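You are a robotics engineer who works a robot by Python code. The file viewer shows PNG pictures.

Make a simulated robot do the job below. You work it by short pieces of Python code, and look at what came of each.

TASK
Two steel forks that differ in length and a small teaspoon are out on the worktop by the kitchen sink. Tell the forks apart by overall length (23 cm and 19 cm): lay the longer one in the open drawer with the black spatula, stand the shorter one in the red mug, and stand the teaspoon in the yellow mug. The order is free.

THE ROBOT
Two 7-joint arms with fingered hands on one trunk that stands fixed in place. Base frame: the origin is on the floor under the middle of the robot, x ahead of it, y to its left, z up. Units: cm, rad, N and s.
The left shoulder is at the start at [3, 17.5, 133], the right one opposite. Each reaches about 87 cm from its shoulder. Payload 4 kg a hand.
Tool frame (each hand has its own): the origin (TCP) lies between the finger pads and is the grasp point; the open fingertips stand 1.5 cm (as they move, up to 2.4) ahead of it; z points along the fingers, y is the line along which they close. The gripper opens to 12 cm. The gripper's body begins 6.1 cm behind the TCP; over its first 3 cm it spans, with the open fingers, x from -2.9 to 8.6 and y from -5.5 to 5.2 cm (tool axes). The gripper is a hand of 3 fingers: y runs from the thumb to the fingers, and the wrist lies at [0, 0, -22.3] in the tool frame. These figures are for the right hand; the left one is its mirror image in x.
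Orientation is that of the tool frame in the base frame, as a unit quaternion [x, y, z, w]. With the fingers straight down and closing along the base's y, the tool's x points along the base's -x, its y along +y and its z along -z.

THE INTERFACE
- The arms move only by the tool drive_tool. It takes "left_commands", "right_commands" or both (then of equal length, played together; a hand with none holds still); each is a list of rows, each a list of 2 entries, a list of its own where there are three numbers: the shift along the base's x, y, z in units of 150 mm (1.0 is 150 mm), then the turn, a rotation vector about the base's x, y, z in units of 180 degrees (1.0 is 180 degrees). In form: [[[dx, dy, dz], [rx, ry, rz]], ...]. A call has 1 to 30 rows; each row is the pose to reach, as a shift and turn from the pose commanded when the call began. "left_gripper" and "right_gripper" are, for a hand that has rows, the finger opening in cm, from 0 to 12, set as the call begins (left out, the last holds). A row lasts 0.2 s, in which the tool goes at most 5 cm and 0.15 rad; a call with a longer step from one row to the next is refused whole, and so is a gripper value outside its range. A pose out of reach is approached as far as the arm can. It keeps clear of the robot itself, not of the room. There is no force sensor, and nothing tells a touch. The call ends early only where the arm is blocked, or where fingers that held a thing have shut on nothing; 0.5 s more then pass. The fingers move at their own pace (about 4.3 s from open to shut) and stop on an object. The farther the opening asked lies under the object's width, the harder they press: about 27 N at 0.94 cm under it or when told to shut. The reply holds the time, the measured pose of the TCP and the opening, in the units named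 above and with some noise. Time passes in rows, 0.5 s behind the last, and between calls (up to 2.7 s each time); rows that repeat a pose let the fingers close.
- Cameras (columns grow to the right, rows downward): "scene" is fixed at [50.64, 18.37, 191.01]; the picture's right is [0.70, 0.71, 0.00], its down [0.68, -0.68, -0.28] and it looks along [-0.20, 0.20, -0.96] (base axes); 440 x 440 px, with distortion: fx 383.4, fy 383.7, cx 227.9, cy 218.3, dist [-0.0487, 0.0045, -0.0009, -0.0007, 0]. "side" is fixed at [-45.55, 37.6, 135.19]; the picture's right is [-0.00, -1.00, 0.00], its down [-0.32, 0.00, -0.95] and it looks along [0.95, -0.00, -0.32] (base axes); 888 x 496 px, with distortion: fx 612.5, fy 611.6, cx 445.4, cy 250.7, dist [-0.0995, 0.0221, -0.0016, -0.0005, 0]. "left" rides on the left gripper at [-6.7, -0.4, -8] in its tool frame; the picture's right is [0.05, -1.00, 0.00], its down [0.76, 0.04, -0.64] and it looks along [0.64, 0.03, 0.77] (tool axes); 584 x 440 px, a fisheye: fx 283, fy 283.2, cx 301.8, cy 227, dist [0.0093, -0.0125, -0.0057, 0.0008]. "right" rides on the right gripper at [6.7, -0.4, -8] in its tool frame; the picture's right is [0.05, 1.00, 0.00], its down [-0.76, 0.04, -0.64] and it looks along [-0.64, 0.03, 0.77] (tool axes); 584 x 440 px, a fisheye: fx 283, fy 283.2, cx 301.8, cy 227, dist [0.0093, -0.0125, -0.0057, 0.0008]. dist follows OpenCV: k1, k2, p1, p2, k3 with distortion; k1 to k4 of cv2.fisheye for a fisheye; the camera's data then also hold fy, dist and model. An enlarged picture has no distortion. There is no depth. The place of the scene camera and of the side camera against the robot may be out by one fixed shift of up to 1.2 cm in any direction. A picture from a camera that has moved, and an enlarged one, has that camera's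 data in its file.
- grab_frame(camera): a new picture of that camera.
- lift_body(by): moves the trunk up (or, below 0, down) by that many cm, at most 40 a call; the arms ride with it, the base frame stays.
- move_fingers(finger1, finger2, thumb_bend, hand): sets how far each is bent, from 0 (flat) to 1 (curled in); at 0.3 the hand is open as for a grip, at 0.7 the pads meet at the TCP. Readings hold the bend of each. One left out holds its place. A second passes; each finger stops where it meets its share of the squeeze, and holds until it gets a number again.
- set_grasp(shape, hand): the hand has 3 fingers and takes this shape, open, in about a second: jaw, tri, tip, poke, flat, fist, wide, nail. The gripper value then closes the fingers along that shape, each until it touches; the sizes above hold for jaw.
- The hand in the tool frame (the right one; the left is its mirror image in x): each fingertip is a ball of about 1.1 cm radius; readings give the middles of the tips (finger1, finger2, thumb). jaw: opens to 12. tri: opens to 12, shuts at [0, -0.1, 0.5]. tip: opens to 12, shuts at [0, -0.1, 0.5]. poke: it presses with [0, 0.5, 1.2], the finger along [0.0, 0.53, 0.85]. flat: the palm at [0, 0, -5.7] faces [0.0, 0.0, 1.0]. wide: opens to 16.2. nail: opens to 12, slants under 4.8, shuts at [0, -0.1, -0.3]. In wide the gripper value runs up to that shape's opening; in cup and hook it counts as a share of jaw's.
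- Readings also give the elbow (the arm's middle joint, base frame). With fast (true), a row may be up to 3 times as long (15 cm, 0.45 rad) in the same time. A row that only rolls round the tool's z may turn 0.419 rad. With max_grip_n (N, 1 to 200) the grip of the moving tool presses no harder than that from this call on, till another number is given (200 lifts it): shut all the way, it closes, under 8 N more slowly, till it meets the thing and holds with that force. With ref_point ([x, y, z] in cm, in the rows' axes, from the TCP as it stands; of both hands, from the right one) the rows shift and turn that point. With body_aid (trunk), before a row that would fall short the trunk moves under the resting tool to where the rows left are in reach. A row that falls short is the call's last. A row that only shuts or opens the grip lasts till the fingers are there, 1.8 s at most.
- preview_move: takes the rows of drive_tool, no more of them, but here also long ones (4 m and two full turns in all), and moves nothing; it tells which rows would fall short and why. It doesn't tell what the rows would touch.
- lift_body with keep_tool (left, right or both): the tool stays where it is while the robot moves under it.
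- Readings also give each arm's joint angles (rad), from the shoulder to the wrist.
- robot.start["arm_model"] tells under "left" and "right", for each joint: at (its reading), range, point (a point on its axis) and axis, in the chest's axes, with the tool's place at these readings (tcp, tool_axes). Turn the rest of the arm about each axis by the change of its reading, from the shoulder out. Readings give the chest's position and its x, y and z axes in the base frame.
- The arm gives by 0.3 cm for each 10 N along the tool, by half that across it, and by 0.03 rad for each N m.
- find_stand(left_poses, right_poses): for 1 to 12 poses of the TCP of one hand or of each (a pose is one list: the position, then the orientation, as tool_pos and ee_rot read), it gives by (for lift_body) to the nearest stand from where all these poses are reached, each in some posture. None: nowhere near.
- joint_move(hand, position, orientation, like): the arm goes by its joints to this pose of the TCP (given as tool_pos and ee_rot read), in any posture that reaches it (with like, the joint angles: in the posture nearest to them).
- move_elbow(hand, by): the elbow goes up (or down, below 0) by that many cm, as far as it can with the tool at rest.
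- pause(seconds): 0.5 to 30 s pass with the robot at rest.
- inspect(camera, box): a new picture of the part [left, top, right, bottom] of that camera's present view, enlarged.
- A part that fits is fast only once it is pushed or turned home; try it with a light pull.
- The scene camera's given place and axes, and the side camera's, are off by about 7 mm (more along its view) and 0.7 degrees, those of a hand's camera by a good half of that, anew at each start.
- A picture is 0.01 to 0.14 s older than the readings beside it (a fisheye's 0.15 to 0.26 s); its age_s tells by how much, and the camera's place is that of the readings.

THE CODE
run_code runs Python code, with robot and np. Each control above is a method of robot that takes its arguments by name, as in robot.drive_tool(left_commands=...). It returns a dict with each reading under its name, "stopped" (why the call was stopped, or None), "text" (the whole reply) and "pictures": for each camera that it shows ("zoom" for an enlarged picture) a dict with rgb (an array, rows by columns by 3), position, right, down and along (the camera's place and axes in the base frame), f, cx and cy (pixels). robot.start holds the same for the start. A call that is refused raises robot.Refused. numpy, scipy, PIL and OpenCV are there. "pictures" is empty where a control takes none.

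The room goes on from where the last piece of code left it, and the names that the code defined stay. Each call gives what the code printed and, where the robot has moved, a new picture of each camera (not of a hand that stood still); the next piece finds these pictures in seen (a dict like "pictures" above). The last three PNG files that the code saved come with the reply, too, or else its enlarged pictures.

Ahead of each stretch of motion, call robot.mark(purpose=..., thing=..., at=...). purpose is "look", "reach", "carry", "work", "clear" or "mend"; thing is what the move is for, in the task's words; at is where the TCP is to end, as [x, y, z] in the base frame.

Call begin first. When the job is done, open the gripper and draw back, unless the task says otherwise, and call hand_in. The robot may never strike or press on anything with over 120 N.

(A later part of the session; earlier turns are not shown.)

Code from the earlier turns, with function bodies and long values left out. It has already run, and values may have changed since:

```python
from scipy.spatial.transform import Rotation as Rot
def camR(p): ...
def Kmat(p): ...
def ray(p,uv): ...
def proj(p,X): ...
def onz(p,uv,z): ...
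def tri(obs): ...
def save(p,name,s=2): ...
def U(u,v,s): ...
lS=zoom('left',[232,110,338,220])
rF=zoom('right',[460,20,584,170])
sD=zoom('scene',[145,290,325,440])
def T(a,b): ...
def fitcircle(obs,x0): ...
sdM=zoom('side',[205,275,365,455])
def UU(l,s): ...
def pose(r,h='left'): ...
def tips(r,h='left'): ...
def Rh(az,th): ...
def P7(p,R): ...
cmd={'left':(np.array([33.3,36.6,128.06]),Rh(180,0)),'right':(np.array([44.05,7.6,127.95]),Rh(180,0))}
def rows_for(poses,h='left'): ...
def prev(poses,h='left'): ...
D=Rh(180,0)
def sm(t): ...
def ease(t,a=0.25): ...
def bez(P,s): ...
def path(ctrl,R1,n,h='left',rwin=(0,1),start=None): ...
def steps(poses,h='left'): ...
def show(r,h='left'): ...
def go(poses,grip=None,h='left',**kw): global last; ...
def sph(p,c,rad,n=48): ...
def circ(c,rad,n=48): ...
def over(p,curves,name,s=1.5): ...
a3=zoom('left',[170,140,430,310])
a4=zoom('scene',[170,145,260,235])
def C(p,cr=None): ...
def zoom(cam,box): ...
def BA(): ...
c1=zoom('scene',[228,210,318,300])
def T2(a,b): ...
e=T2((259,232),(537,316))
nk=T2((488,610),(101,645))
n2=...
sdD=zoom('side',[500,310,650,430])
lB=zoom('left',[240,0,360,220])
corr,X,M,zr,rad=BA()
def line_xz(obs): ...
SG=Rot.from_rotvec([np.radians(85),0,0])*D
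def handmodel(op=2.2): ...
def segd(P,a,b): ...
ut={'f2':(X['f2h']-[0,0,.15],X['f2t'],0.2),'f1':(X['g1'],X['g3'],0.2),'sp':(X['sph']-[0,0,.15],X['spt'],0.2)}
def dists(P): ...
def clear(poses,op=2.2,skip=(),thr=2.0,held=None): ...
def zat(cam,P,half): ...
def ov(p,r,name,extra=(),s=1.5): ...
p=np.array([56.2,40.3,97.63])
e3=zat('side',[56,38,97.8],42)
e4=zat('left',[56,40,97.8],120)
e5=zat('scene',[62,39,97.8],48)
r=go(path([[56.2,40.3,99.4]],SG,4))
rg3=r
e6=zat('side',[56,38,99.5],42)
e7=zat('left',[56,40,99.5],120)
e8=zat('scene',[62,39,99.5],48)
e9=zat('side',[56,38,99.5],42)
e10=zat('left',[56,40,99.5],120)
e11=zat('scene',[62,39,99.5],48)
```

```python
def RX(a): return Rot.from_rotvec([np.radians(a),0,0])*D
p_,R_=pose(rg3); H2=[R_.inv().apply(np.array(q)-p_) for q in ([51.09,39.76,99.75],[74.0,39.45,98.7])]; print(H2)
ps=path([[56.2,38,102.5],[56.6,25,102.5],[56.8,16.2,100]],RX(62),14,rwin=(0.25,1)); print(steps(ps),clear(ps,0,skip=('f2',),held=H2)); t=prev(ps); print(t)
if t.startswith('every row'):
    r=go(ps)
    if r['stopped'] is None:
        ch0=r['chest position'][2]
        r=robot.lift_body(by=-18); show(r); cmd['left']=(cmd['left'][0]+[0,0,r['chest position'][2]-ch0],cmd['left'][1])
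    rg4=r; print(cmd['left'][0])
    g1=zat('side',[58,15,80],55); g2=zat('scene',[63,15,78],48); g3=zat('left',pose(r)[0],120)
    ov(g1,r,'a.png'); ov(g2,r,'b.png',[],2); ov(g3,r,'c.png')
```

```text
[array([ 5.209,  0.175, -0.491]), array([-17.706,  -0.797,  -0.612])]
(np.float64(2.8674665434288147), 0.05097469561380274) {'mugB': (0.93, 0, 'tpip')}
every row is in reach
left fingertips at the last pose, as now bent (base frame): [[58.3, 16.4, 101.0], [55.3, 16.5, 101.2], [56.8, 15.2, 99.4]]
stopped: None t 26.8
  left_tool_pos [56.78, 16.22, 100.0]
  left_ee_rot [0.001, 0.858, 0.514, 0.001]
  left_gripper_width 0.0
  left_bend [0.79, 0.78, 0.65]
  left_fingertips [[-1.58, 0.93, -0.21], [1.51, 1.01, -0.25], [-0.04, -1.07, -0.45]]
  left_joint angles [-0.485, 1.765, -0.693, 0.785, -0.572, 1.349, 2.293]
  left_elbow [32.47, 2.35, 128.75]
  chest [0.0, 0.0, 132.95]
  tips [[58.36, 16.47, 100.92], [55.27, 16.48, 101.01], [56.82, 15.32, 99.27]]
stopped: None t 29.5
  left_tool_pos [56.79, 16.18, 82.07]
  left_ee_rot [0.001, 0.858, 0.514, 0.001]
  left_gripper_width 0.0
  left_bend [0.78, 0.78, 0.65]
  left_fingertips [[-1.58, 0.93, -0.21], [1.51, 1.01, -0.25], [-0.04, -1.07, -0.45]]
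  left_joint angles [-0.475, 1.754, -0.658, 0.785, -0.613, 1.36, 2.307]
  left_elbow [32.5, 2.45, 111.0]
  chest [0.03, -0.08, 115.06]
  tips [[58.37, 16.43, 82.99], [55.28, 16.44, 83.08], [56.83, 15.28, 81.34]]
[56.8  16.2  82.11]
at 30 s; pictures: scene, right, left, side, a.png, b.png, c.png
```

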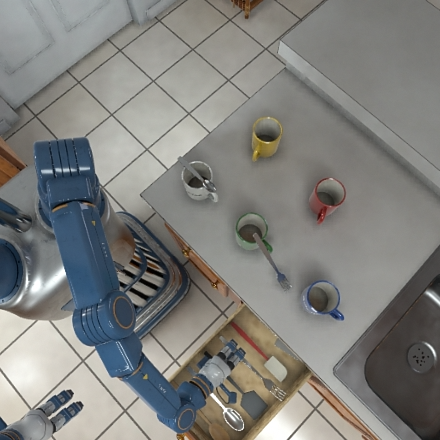

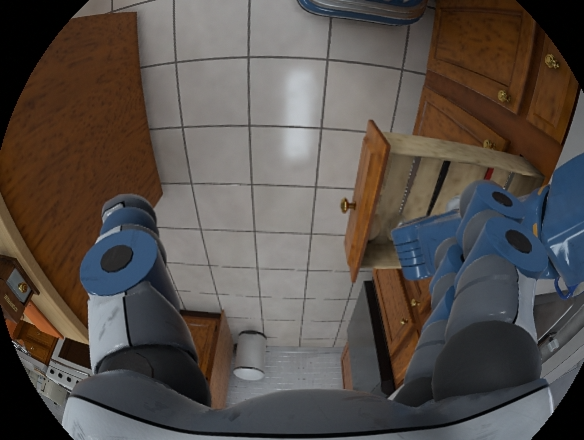

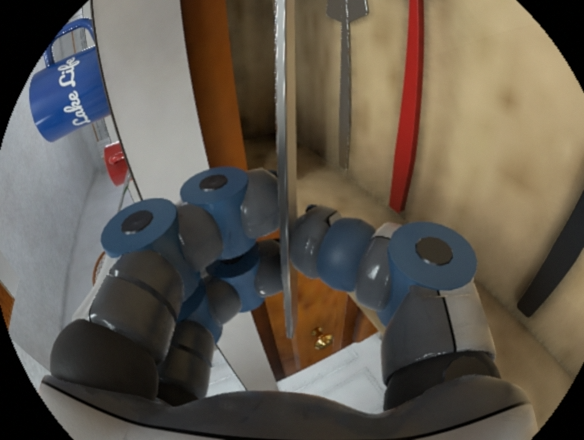

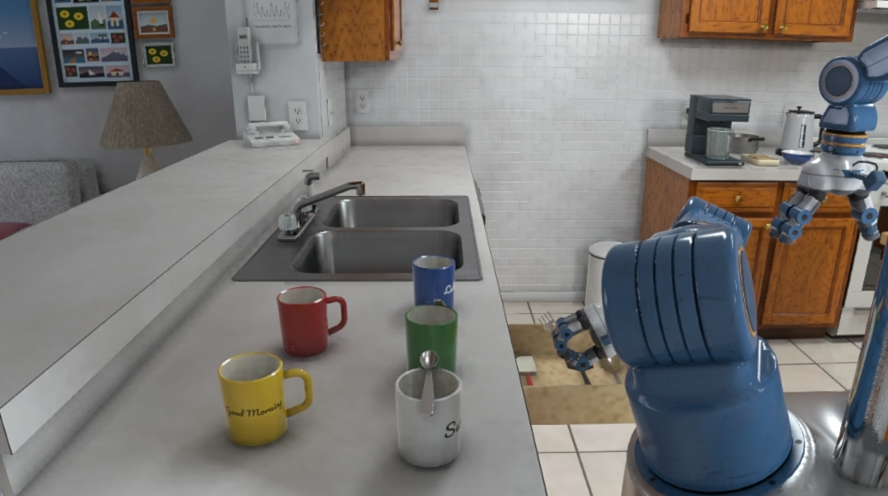

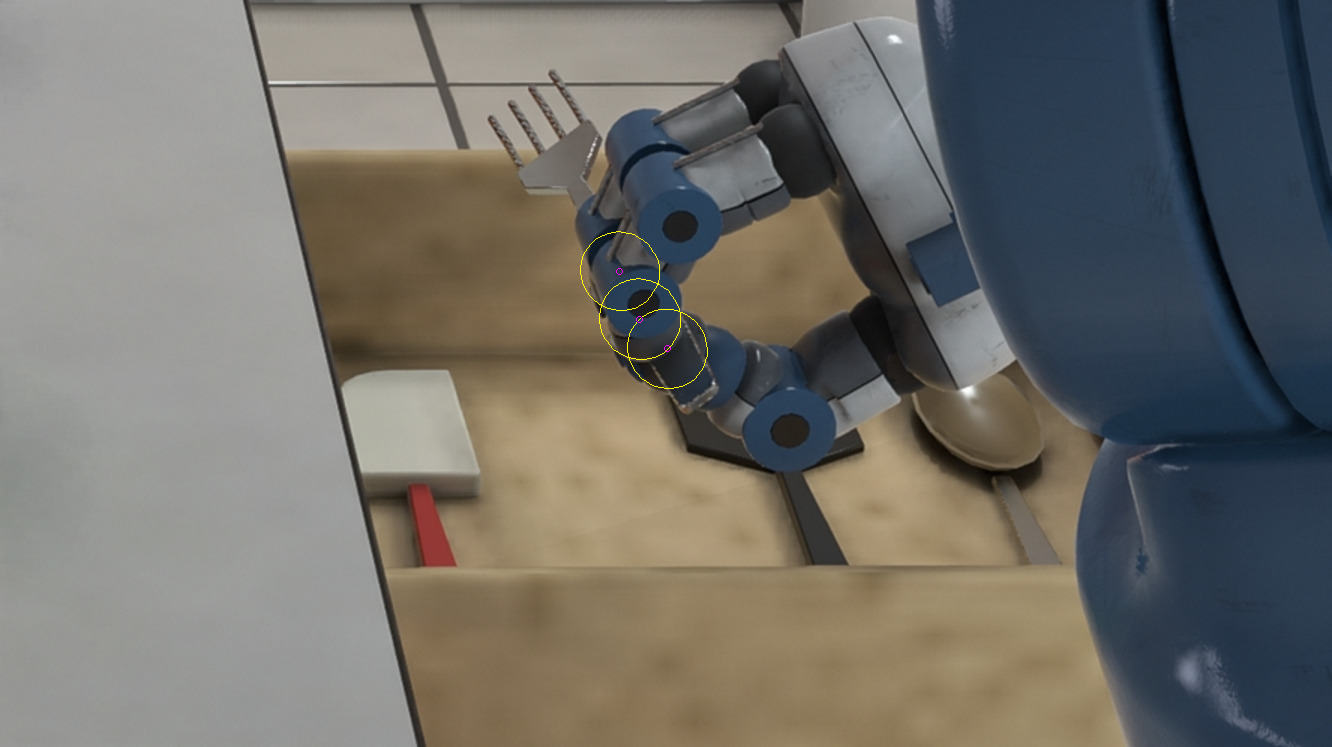

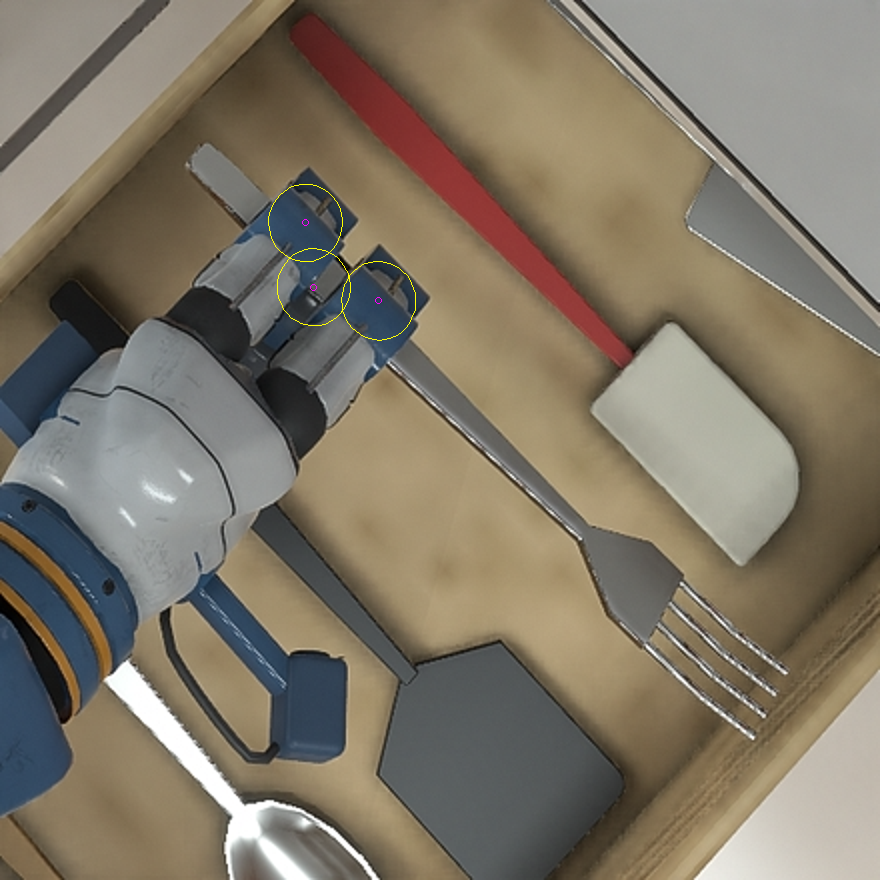

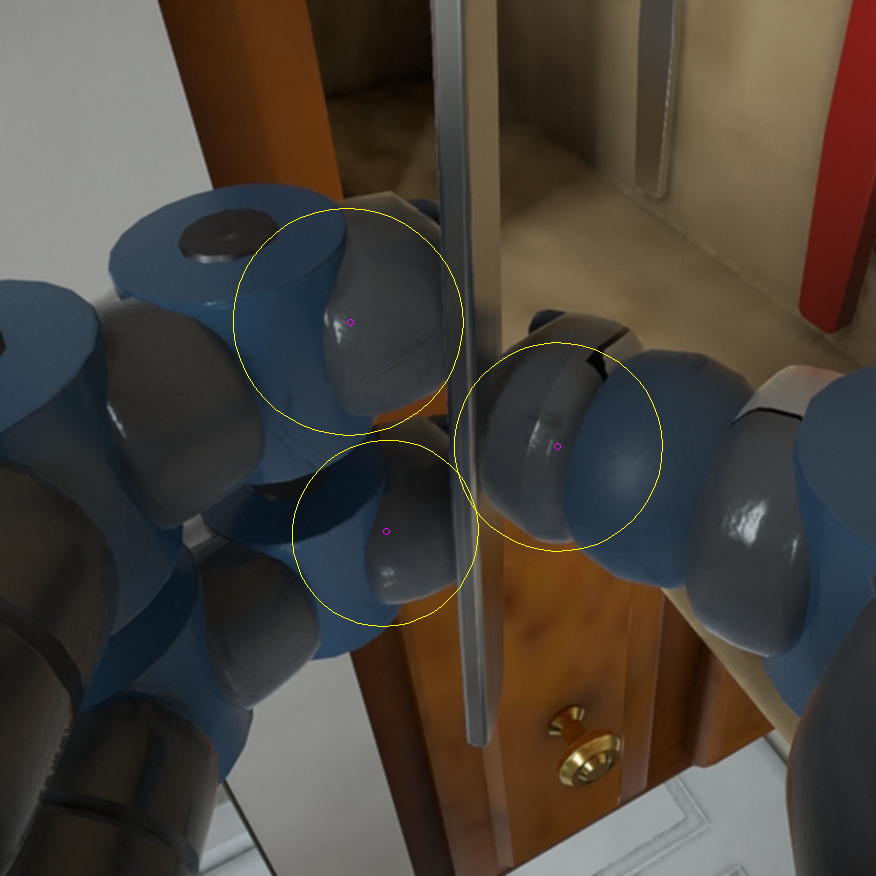

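```python
tA=tri([(C(g1),U(491,117,1.5)),(C(g2),U(787,672,2))]); tB=tri([(C(g1),U(552,71,1.5)),(C(g2),U(755,738,2))]); he=tri([(C(g1),U(699,397,1.5)),(C(g2),U(196,154,2))])
print(tA,tB,he)
print('near inner top',onz(C(g2),U(150,150,2),78.2),'far outer',onz(C(g2),U(790,782,2),78.2),'far floor',onz(C(g2),U(850,578,2),71.1))
print('scraper end',tri([(C(g2),U(298,22,2)),(C(g3),U(816,326,1.5))]))
p_,R_=pose(rg4); H2=[R_.inv().apply(np.array(q)-p_) for q in (he[0],(tA[0]+tB[0])/2)]; print(H2)
Rf=Rot.from_rotvec([0,0,np.radians(1.5)])*RX(30); pf=np.array([56.9,16.2,73.2])
print([pf+Rf.apply(h) for h in H2])
ps=path([[56.9,16.2,77],pf],Rf,9); print(steps(ps),clear(ps,0,skip=('f2',),held=H2),clear(ps[-1:],1.8,skip=('f2',))); t=prev(ps); print(t)
```

```text
(array([74.357, 17.566, 80.446]), array([0.001, 0.001])) (array([74.577, 15.629, 81.958]), array([0.003, 0.003])) (array([51.581, 15.507, 82.667]), array([0.014, 0.014]))
near inner top [50.497 14.431 78.2  ] far outer [76.952 15.388 78.2  ] far floor [75.879 20.986 71.1  ]
scraper end (array([51.099, 20.661, 71.558]), array([0.104, 0.104]))
[array([ 5.206,  0.205, -0.889]), array([-17.675,  -0.557,   0.826])]
[array([51.702, 15.797, 74.073]), array([74.571, 16.594, 72.207])]
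(np.float64(1.414873239701958), 0.08283001484042678) {'dfar': (0.83, 8, 'held'), 'dnear': (0.68, 4, 'held'), 'dfloor': (0.52, 8, 'tpip'), 'spat': (0.64, 8, 'tpip'), 'scr': (1.87, 8, 'held')} {'dfloor': (0.25, 0, 'ttip'), 'dnear': (1.23, 0, 'stub'), 'spat': (0.12, 0, 'tpip')}
every row is in reach
left fingertips at the last pose, as now bent (base frame): [[58.4, 16.9, 73.8], [55.4, 16.9, 73.8], [56.9, 15.0, 73.1]]
at 30 s; pictures: scene, side
```

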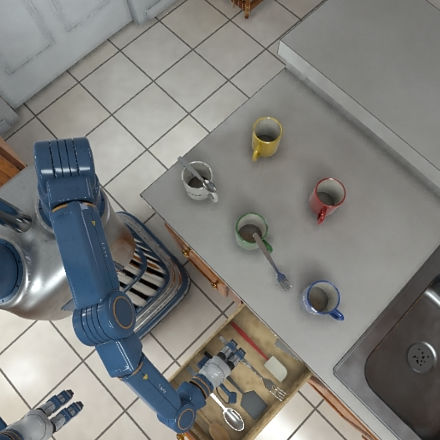

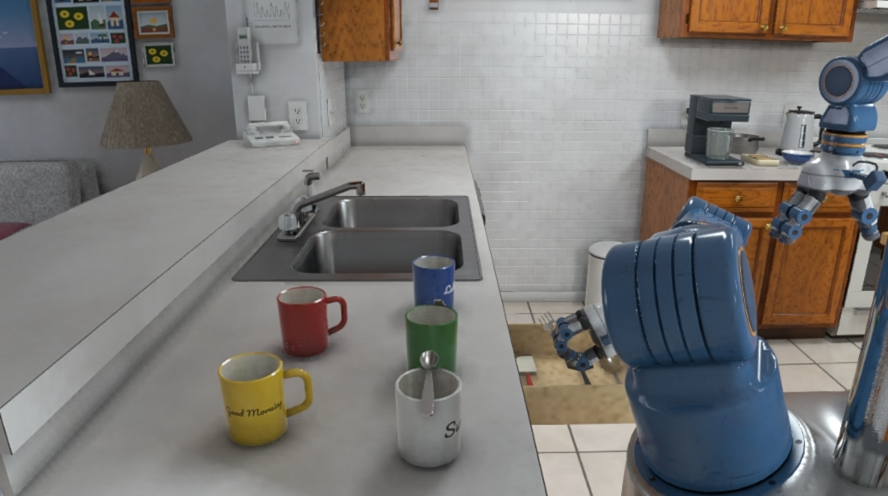

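```python
Rf=RX(30); pf=np.array([56.9,16.2,73.25])
robot.mark(purpose='carry',thing='longer fork',at=pf.tolist())
r=go(path([[56.9,16.2,77],pf],Rf,8)); rg5=r
g1=zat('side',[62,15,74],45); g2=zat('scene',[63,15,73],48); g3=zat('left',pose(r)[0],140)
ov(g1,r,'a.png'); ov(g2,r,'b.png',[],2); ov(g3,r,'c.png')
```

```text
stopped: None t 31.4
  left_tool_pos [56.92, 16.22, 73.23]
  left_ee_rot [0.001, 0.966, 0.259, 0.0]
  left_gripper_width 0.02
  left_bend [0.78, 0.79, 0.65]
  left_fingertips [[-1.56, 1.0, -0.1], [1.45, 0.91, -0.36], [-0.04, -1.07, -0.45]]
  left_joint angles [-0.302, 1.588, -0.464, 0.995, -0.496, 0.874, 2.201]
  left_elbow [35.25, 8.18, 114.5]
  chest [0.03, -0.09, 115.05]
  tips [[58.48, 17.03, 73.82], [55.47, 16.83, 74.0], [56.96, 15.07, 73.08]]
at 31 s; pictures: scene, left, side, a.png, b.png, c.png
```

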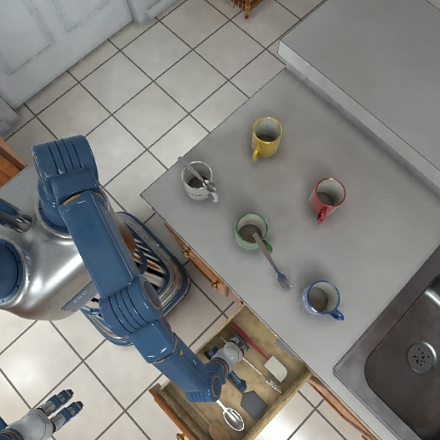

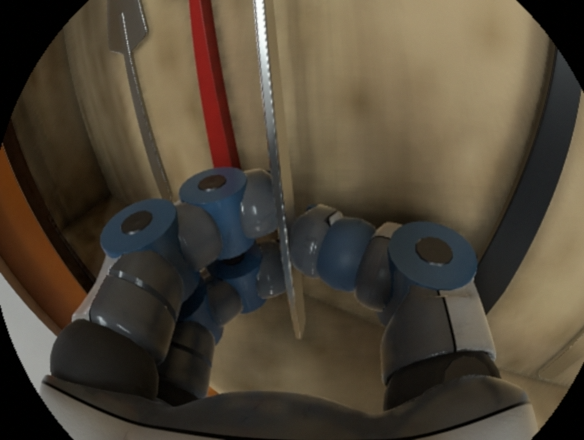

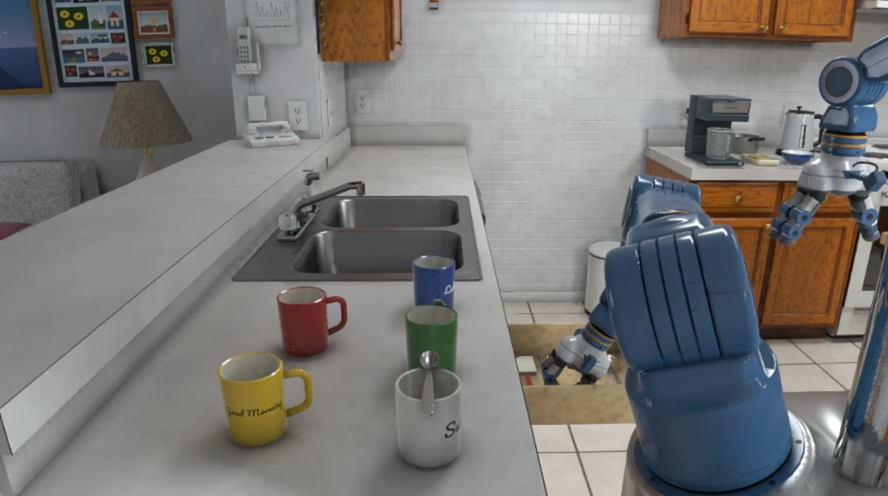

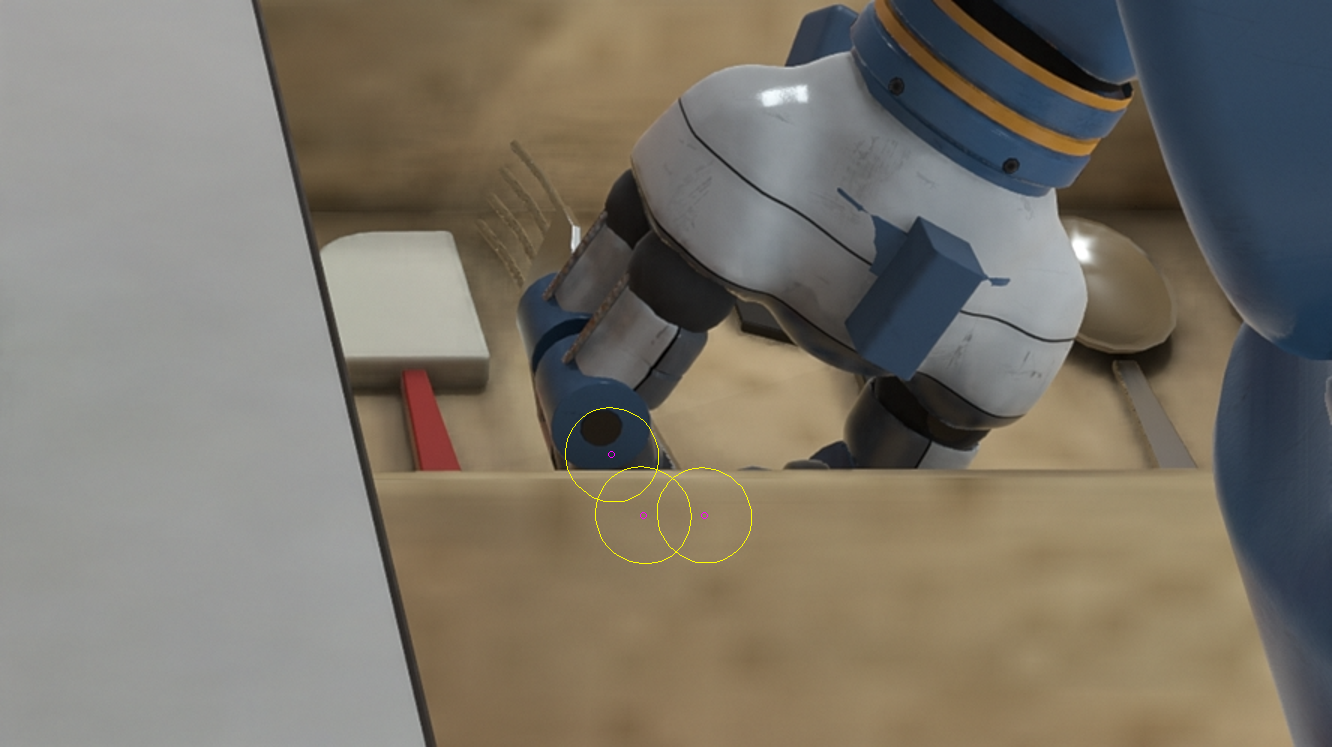

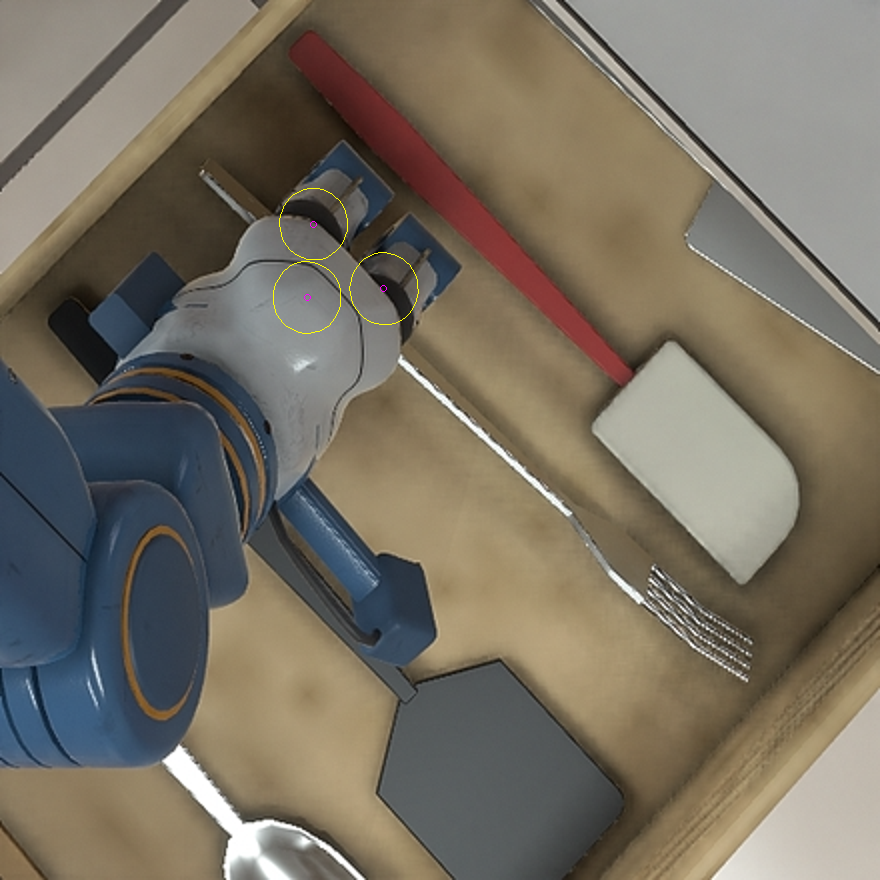

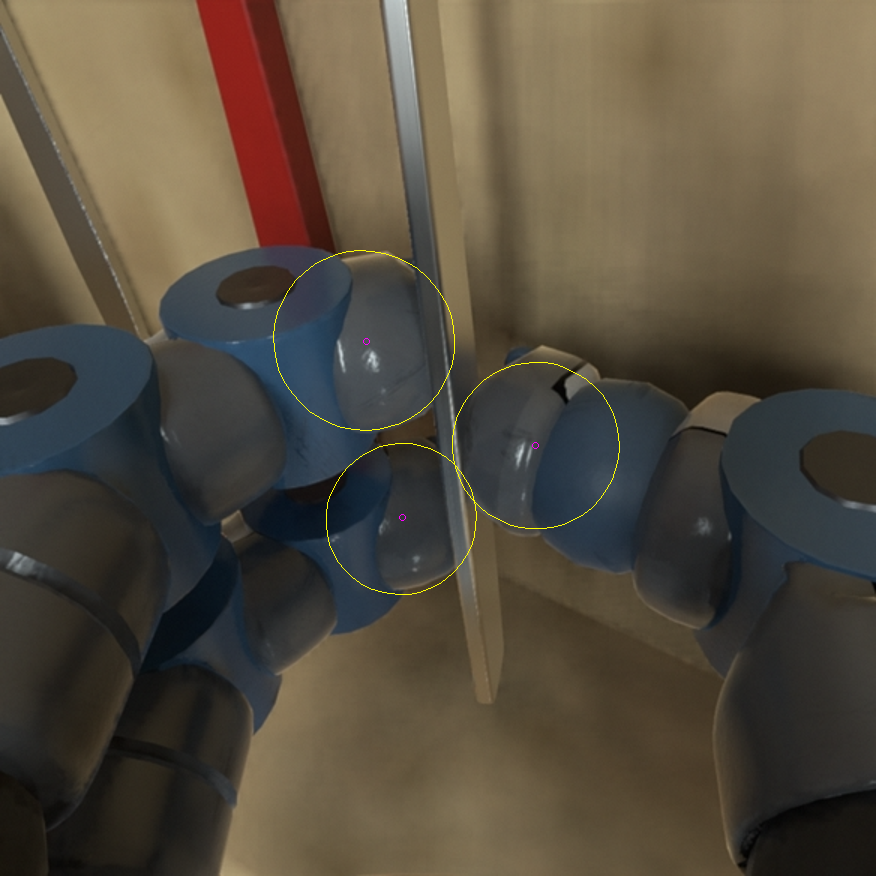

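```python
robot.mark(purpose='clear',thing='longer fork',at=[56.9,15.0,80])
ps=[(pf+[0,0,0.05*i],Rf) for i in range(1,6)]
ps+=path([[56.9,15.2,75.5],[56.7,15.0,80]],Rf,6,start=ps[-1])
r=go(ps,2.2)
g1=zat('side',[62,15,74],45); g2=zat('scene',[63,15,73],48)
save(g1,'a.png',1.5); save(g2,'b.png',2)
```

```text
stopped: None t 35.1
  left_tool_pos [56.79, 15.01, 79.89]
  left_ee_rot [0.001, 0.966, 0.259, -0.001]
  left_gripper_width 2.17
  left_bend [0.74, 0.74, 0.57]
  left_fingertips [[-1.43, 2.11, -0.28], [1.45, 2.06, -0.29], [-0.07, -2.3, -0.45]]
  left_joint angles [-0.393, 1.422, -0.469, 1.154, -0.483, 0.902, 2.187]
  left_elbow [34.46, 7.42, 120.73]
  chest [0.03, -0.09, 115.04]
  tips [[58.23, 16.69, 81.18], [55.35, 16.65, 81.18], [56.86, 12.79, 79.13]]
at 35 s; pictures: scene, left, side, a.png, b.png
```

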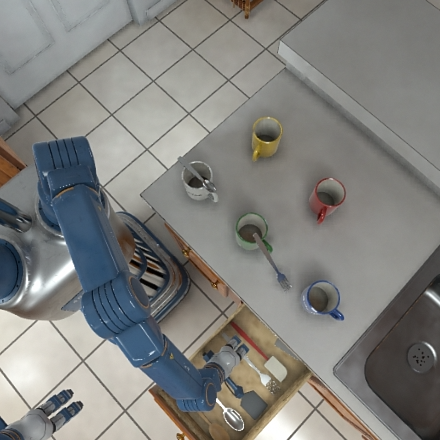

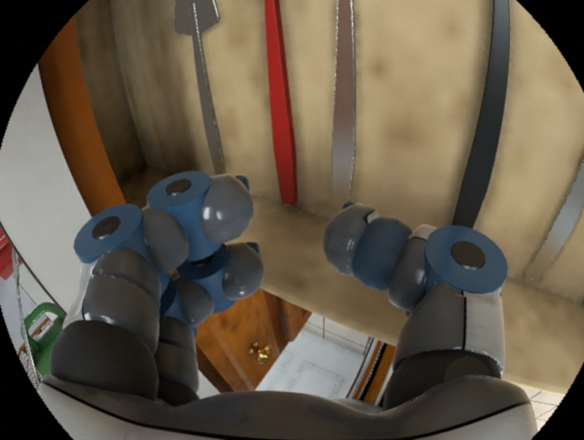

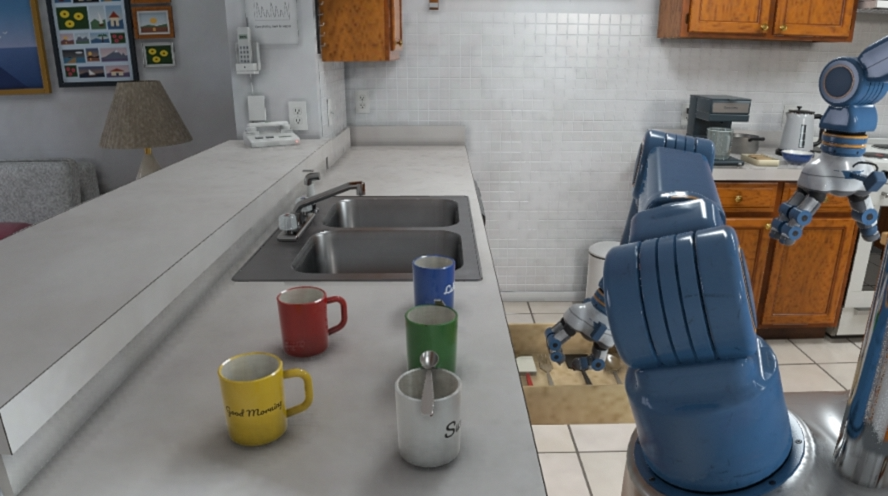

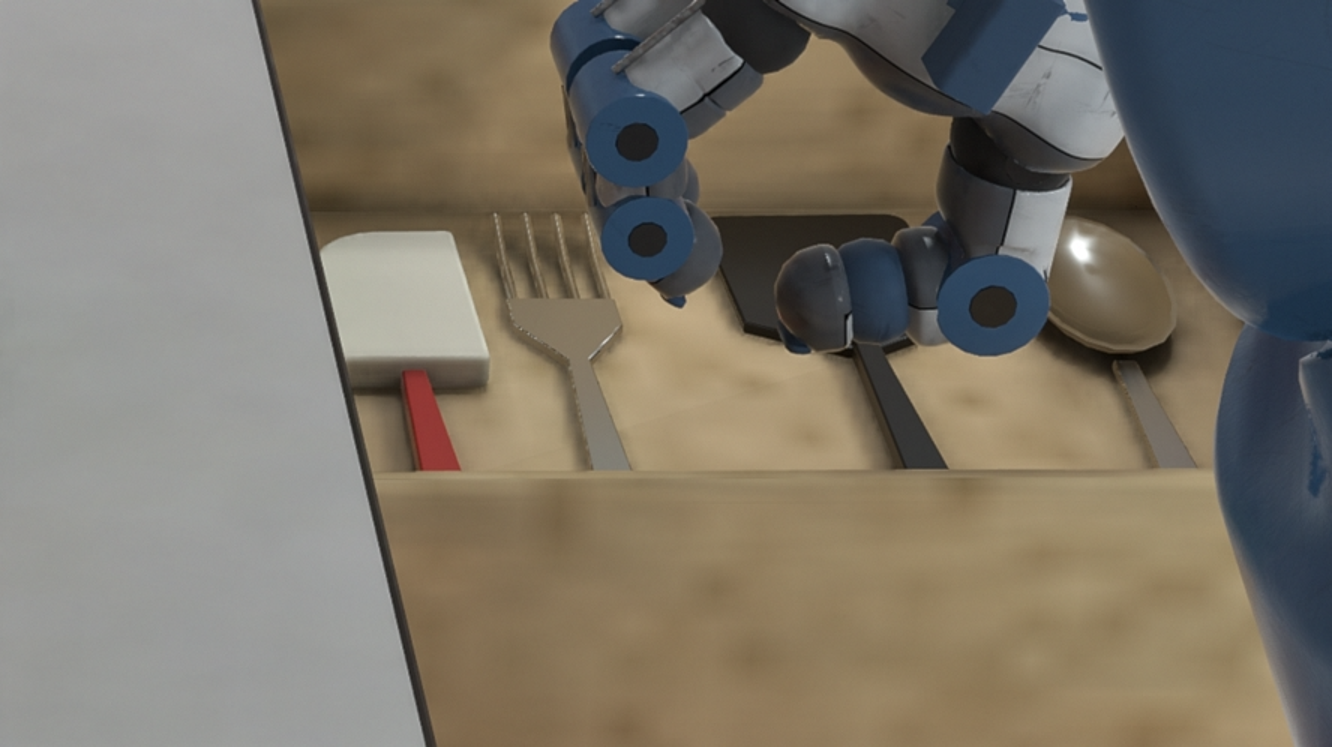

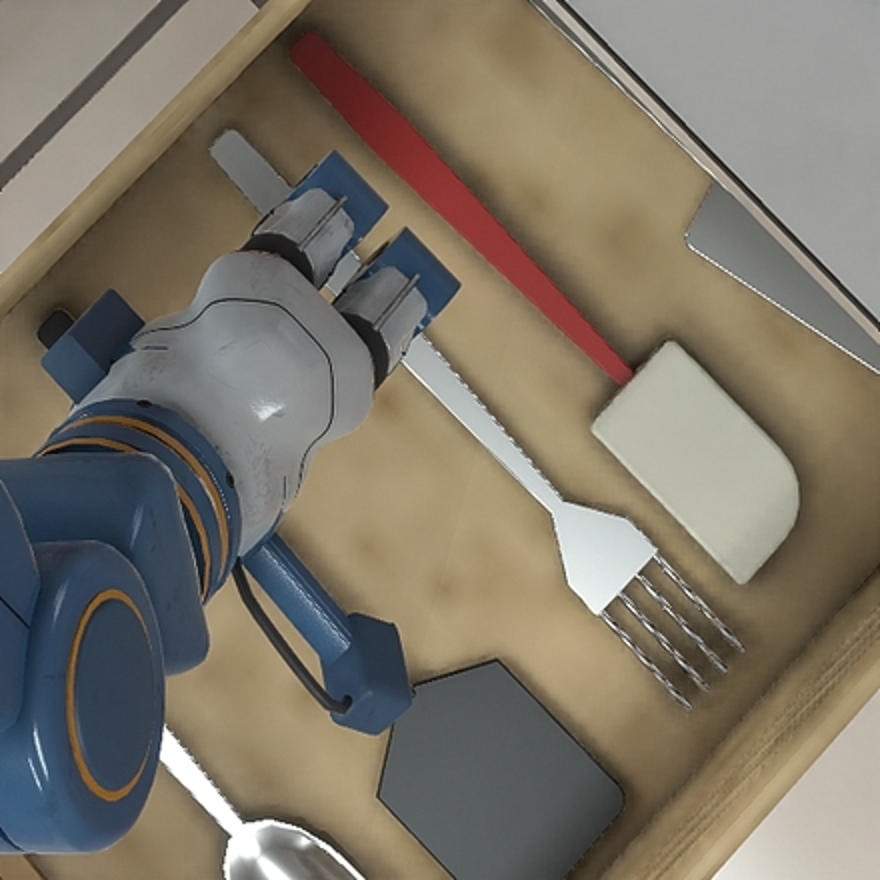

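```python
ut.pop('f2',None)
F1e=(X['g1']+e[0])/2; F1n=(X['g2']+nk[0])/2; fd=(F1n-F1e)/np.linalg.norm(F1n-F1e); fw=np.cross([0,0,1],fd); fw/=np.linalg.norm(fw); fn=np.cross(fd,fw); print(F1e,fd,fw,fn)
def f1pose(s,beta,depth=0.45):
    R=Rot.from_rotvec(-fd*np.radians(beta))*Rot.from_matrix(np.stack([-fd,fn,fw],1))
    c=F1e+fd*s-fn*0.15
    return c+R.apply([0,0.05,depth]),R
for s in (6,6.5,7,7.5,8,8.5,9):
    for b in (0,5):
        q=f1pose(s,b); print(s,b,q[0],clear([q],2.2,thr=1.5),clear([q],0,skip=('f1',),thr=1))
for psi in (0,5,10,15,20):
    R=Rot.from_rotvec([0,0,np.radians(psi)])*RX(85)
    print(psi,robot.find_stand(left_poses=[P7([13,40.3,97.8],R)])['text'])
for psi in (180,190):
    R=Rot.from_rotvec([0,0,np.radians(psi)])*RX(85)
    print(psi,robot.find_stand(left_poses=[P7([13,39.6,97.8],R)])['text'])
```

```text
[40.222 38.891 99.506] [ 0.807 -0.105 -0.581] [ 0.129  0.992 -0.   ] [ 0.576 -0.075  0.814]
6 0 [45.066 38.715 95.94 ] {'mugG': (-1.07, 0, 'tpip'), 'hdlG': (0.54, 0, 'tnail'), 'f1': (0.53, 0, 'ftip'), 'top': (1.27, 0, 'cam')} {'mugG': (-0.77, 0, 'tpip'), 'hdlG': (-0.27, 0, 'tnail')}
6 5 [45.044 38.72  95.908] {'mugG': (-0.69, 0, 'tpip'), 'hdlG': (0.67, 0, 'tnail'), 'f1': (0.54, 0, 'ftip')} {'mugG': (-0.44, 0, 'tpip'), 'hdlG': (-0.16, 0, 'tnail')}
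6.5 0 [45.47  38.662 95.65 ] {'mugG': (-0.75, 0, 'tpip'), 'hdlG': (0.18, 0, 'tnail'), 'f1': (0.52, 0, 'ftip'), 'top': (0.98, 0, 'cam')} {'mugG': (-0.43, 0, 'tpip'), 'hdlG': (-0.22, 0, 'tnail'), 'top': (0.98, 0, 'cam')}
6.5 5 [45.447 38.668 95.617] {'mugG': (-0.39, 0, 'tpip'), 'hdlG': (0.33, 0, 'tnail'), 'f1': (0.53, 0, 'ftip')} {'mugG': (-0.12, 0, 'tpip'), 'hdlG': (-0.13, 0, 'tnail')}
7 0 [45.873 38.61  95.359] {'mugG': (-0.41, 0, 'tpip'), 'hdlG': (-0.13, 0, 'tnail'), 'f1': (0.51, 0, 'ftip'), 'top': (0.69, 0, 'cam')} {'mugG': (-0.09, 0, 'tpip'), 'hdlG': (-0.22, 0, 'tnail'), 'top': (0.69, 0, 'cam')}
7 5 [45.851 38.615 95.327] {'mugG': (-0.07, 0, 'tpip'), 'hdlG': (0.05, 0, 'tnail'), 'f1': (0.51, 0, 'ftip'), 'top': (1.27, 0, 'cam')} {'mugG': (0.21, 0, 'tpip'), 'hdlG': (-0.16, 0, 'tnail')}
7.5 0 [46.277 38.557 95.069] {'mugG': (-0.07, 0, 'tpip'), 'hdlG': (-0.27, 0, 'tnail'), 'f1': (0.5, 0, 'ftip'), 'top': (0.4, 0, 'cam')} {'mugG': (0.26, 0, 'tpip'), 'hdlG': (-0.15, 0, 'tnail'), 'top': (0.4, 0, 'cam')}
7.5 5 [46.255 38.563 95.037] {'mugG': (0.26, 0, 'tpip'), 'hdlG': (-0.09, 0, 'tnail'), 'f1': (0.5, 0, 'ftip'), 'top': (0.98, 0, 'cam')} {'mugG': (0.55, 0, 'tpip'), 'hdlG': (-0.05, 0, 'tnail'), 'top': (0.98, 0, 'cam')}
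8 0 [46.681 38.505 94.778] {'mugG': (0.28, 0, 'tpip'), 'hdlG': (-0.12, 0, 'tnail'), 'f1': (0.48, 0, 'ftip'), 'top': (0.11, 0, 'cam')} {'mugG': (0.62, 0, 'tpip'), 'hdlG': (-0.26, 0, 'tnail'), 'top': (0.11, 0, 'cam')}
8 5 [46.658 38.51  94.746] {'mugG': (0.6, 0, 'tpip'), 'hdlG': (0.0, 0, 'tnail'), 'f1': (0.49, 0, 'ftip'), 'top': (0.69, 0, 'cam')} {'mugG': (0.9, 0, 'tpip'), 'hdlG': (-0.18, 0, 'tnail'), 'top': (0.69, 0, 'cam')}
8.5 0 [47.084 38.452 94.488] {'mugG': (0.64, 0, 'tpip'), 'hdlG': (-0.25, 0, 'tnail'), 'f1': (0.47, 0, 'ftip'), 'top': (-0.18, 0, 'cam')} {'mugG': (0.98, 0, 'tpip'), 'hdlG': (-0.09, 0, 'tnail'), 'top': (-0.18, 0, 'cam')}
8.5 5 [47.062 38.458 94.456] {'mugG': (0.95, 0, 'tpip'), 'hdlG': (-0.06, 0, 'tnail'), 'f1': (0.48, 0, 'ftip'), 'top': (0.4, 0, 'cam')} {'hdlG': (-0.06, 0, 'tnail'), 'top': (0.4, 0, 'cam')}
9 0 [47.488 38.399 94.198] {'mugG': (1.0, 0, 'tpip'), 'hdlG': (-0.21, 0, 'tnail'), 'f1': (0.46, 0, 'ftip'), 'top': (-0.47, 0, 'cam')} {'hdlG': (0.23, 0, 'tnail'), 'top': (-0.47, 0, 'cam')}
9 5 [47.466 38.405 94.166] {'mugG': (1.3, 0, 'tpip'), 'hdlG': (-0.06, 0, 'tnail'), 'f1': (0.47, 0, 'ftip'), 'top': (0.11, 0, 'cam')} {'hdlG': (0.23, 0, 'tnail'), 'top': (0.11, 0, 'cam')}
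0 by: 10.0
5 by: 10.0
10 by: 10.0
15 by: 10.0
20 by: 10.0
180 by: 0.0
190 by: 0.0
at 35 s; pictures: scene, side
```

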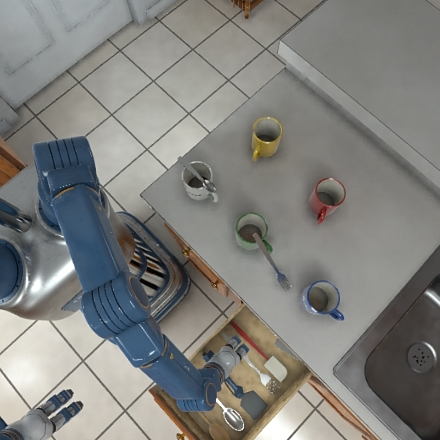

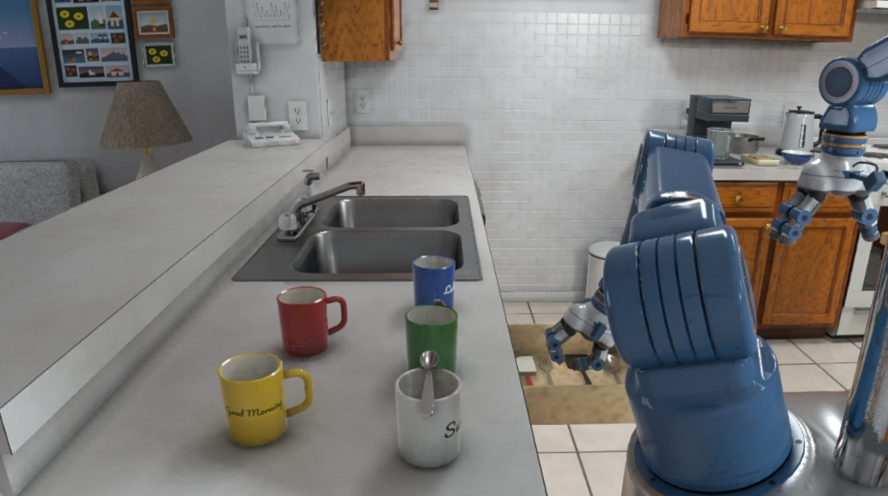

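```python
k1=zat('scene',[6,27,88],30); k2=zat('side',[75,30,88],35); k3=zat('scene',[75,30,88],30)
save(k1,'a.png',2); save(k2,'b.png',1.5); save(k3,'c.png',2)
def line_yz(obs):
    A=[];b=[]
    for p,uv in obs:
        o,d=ray(C(p),uv); n=np.array([d[2],-d[1]]);n/=np.linalg.norm(n);A.append(n);b.append(n@o[[1,2]])
    x=np.linalg.lstsq(np.array(A),np.array(b),rcond=None)[0]; return x,np.array(A)@x-np.array(b)
print('front edge',line_yz([(lB,U(1100,490,2)),(rF,U(197,355,1.5)),(sdD,U(309,330,1.5)),(sD,U(650,320,2))]))
print('end edge',line_xz([(lS,U(700,708,1.5)),(a3,U(350,882,2)),(n2,U(580,773,1.5)),(a4,U(180,68,2))]))
```

```text
front edge (array([26.112, 87.149]), array([-0.151, -0.195,  0.019,  0.306]))
end edge [ 8.152 88.292]
at 35 s; pictures: a.png, b.png, c.png
```

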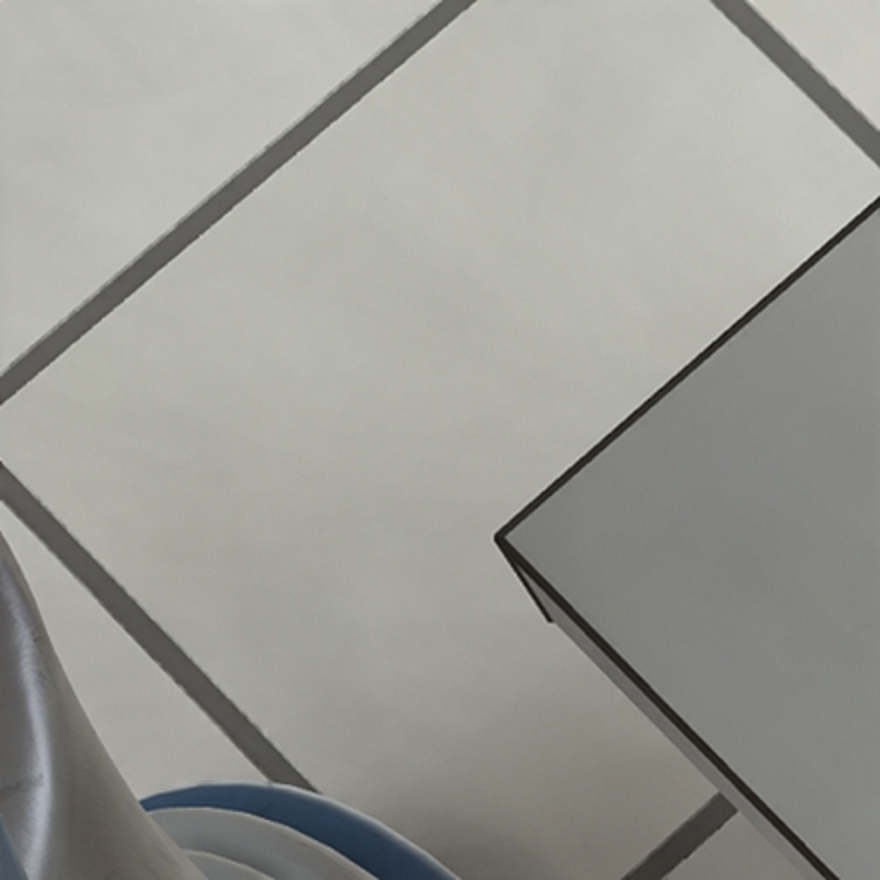

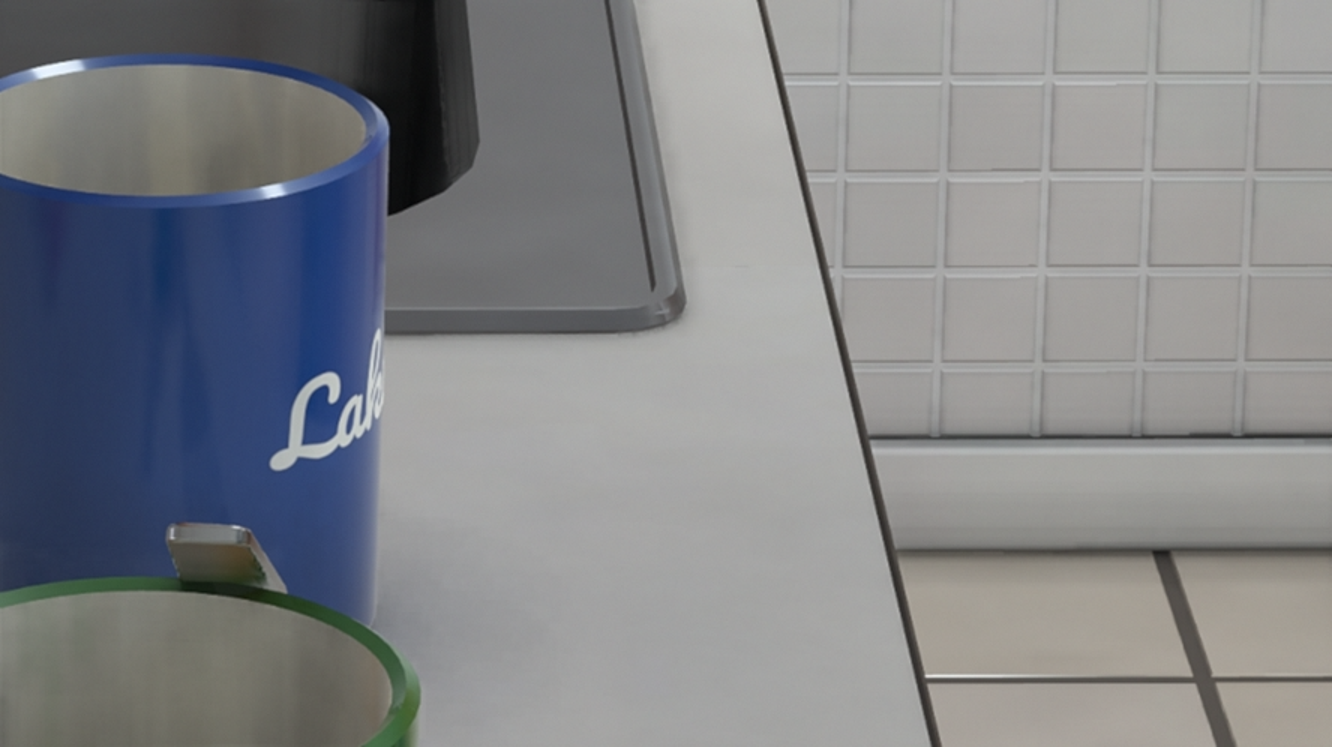

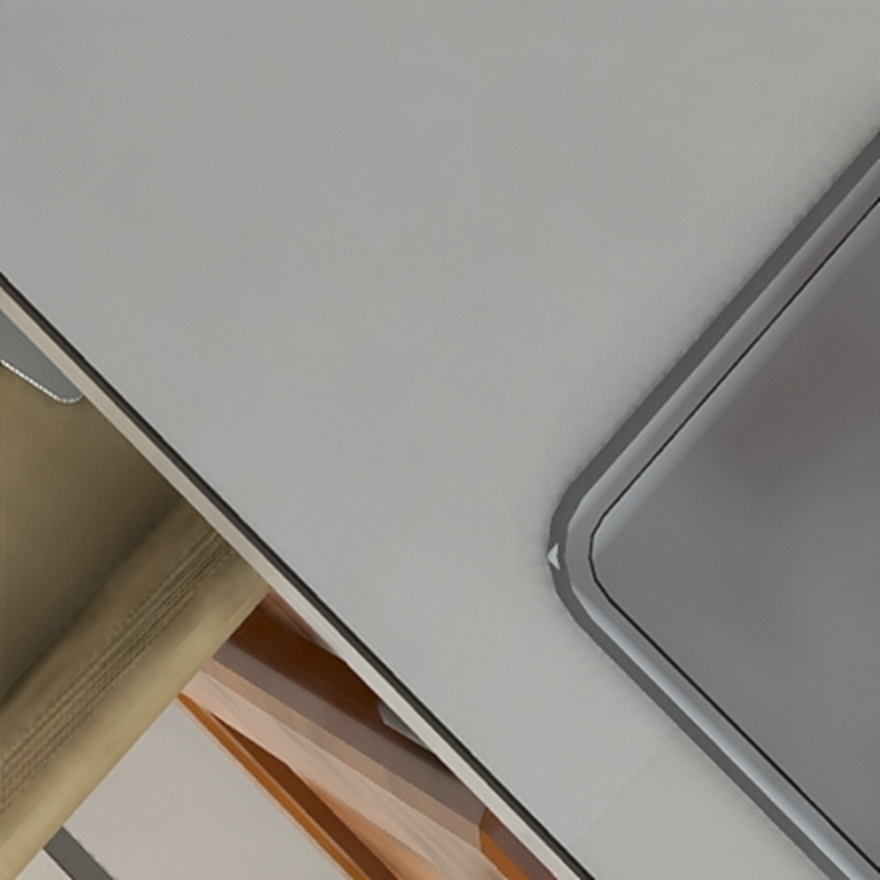

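```python
print('sink edge',line_xz([(k2,U(500,333,1.5)),(k3,U(660,387,2))]))
print('tines',tri([(C(c1),U(564,800,2)),(C(lB),U(725,805,2))]),tri([(C(c1),U(622,752,2)),(C(lB),U(658,803,2))]))
for z in (88,88.5): print(z,np.hypot(*(onz(C(sdM),U(530,706,1.5),z)[:2]-M['Y'])),np.hypot(*(onz(C(sdM),U(748,337,1.5),z)[:2]-M['R'])),np.hypot(*(onz(C(a3),U(600,519,2),z)[:2]-M['W'])))
for z in (88.5,89,89.5): print('floor r',z,np.linalg.norm(onz(C(lB),U(451,540,2),z)-onz(C(lB),U(709,540,2),z))/2)
print('inner r',np.linalg.norm(onz(C(lB),U(396,620,2),zr)-onz(C(lB),U(752,620,2),zr))/2)
ZT=88.3
def f1pose(s,beta,delta=0,eps=0,depth=0.45):
    R=Rot.from_rotvec(-fw*np.radians(eps))*Rot.from_rotvec(-fn*np.radians(delta))*Rot.from_rotvec(-fd*np.radians(beta))*Rot.from_matrix(np.stack([-fd,fn,fw],1))
    c=F1e+fd*s-fn*0.15
    return c+R.apply([0,0.0,depth]),R
for s in (7.2,7.6,8.0):
  for b,dl,ep in ((7,0,3),(8,4,3),(10,0,3),(8,0,6)):
    q=f1pose(s,b,dl,ep,0.38); print(s,b,dl,ep,q[0],clear([q],2.0,thr=3,skip=('f1',)),clear([q],0,skip=('f1','top','mugG'),thr=1))
```

```text
sink edge [77.186 88.028]
tines (array([55.639, 35.851, 88.836]), array([0.018, 0.018])) (array([55.865, 37.866, 89.033]), array([0.021, 0.021]))
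88 3.2753034935972725 3.2937319429043903 3.4790179298795985
88.5 3.96765301288652 4.239657322404744 3.843694288158066
floor r 88.5 3.405553582731132
floor r 89 3.355420016500269
floor r 89.5 3.305286450269407
inner r 3.5806460559795297
7.2 7 0 3 [45.972 38.523 95.163] {'mugG': (0.41, 0, 'tpip'), 'hdlG': (0.07, 0, 'tnail'), 'top': (1.2, 0, 'tpip')} {'hdlG': (-0.12, 0, 'fnail')}
7.2 8 4 3 [45.99  38.519 95.144] {'mugG': (0.34, 0, 'tpip'), 'hdlG': (0.14, 0, 'tnail'), 'top': (1.34, 0, 'tpip')} {'hdlG': (-0.21, 0, 'fnail')}
7.2 10 0 3 [45.961 38.522 95.147] {'mugG': (0.63, 0, 'tpip'), 'hdlG': (0.18, 0, 'tnail'), 'top': (1.32, 0, 'tpip')} {'hdlG': (-0.16, 0, 'fnail')}
7.2 8 0 6 [45.971 38.523 95.156] {'mugG': (0.65, 0, 'tpip'), 'hdlG': (0.09, 0, 'tnail'), 'top': (1.12, 0, 'tpip')} {'hdlG': (-0.18, 0, 'fnail')}
7.6 7 0 3 [46.295 38.481 94.931] {'mugG': (0.68, 0, 'tpip'), 'hdlG': (0.06, 0, 'tnail'), 'top': (0.97, 0, 'tpip')} {'hdlG': (-0.06, 0, 'fnail')}
7.6 8 4 3 [46.313 38.477 94.911] {'mugG': (0.6, 0, 'tpip'), 'hdlG': (0.15, 0, 'tnail'), 'top': (1.11, 0, 'tpip')} {'hdlG': (-0.16, 0, 'fnail')}
7.6 10 0 3 [46.284 38.48  94.914] {'mugG': (0.89, 0, 'tpip'), 'hdlG': (0.17, 0, 'tnail'), 'top': (1.09, 0, 'tpip')} {'hdlG': (-0.1, 0, 'fnail')}
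7.6 8 0 6 [46.294 38.481 94.924] {'mugG': (0.92, 0, 'tpip'), 'hdlG': (0.12, 0, 'tnail'), 'top': (0.89, 0, 'tpip')} {'hdlG': (-0.12, 0, 'fnail')}
8.0 7 0 3 [46.618 38.439 94.699] {'mugG': (0.95, 0, 'tpip'), 'hdlG': (0.18, 0, 'tnail'), 'top': (0.73, 0, 'tpip')} {'hdlG': (-0.07, 0, 'tnail')}
8.0 8 4 3 [46.636 38.435 94.679] {'mugG': (0.87, 0, 'tpip'), 'hdlG': (0.18, 0, 'tnail'), 'top': (0.88, 0, 'tpip')} {'hdlG': (-0.12, 0, 'fnail')}
8.0 10 0 3 [46.607 38.438 94.682] {'mugG': (1.15, 0, 'tpip'), 'hdlG': (0.27, 0, 'tnail'), 'top': (0.86, 0, 'tpip')} {'hdlG': (-0.05, 0, 'fnail')}
8.0 8 0 6 [46.617 38.439 94.692] {'mugG': (1.19, 0, 'tpip'), 'hdlG': (0.2, 0, 'tnail'), 'top': (0.66, 0, 'tpip')} {'hdlG': (-0.08, 0, 'fnail')}
at 35 s; pictures: none, as the robot has not moved
```

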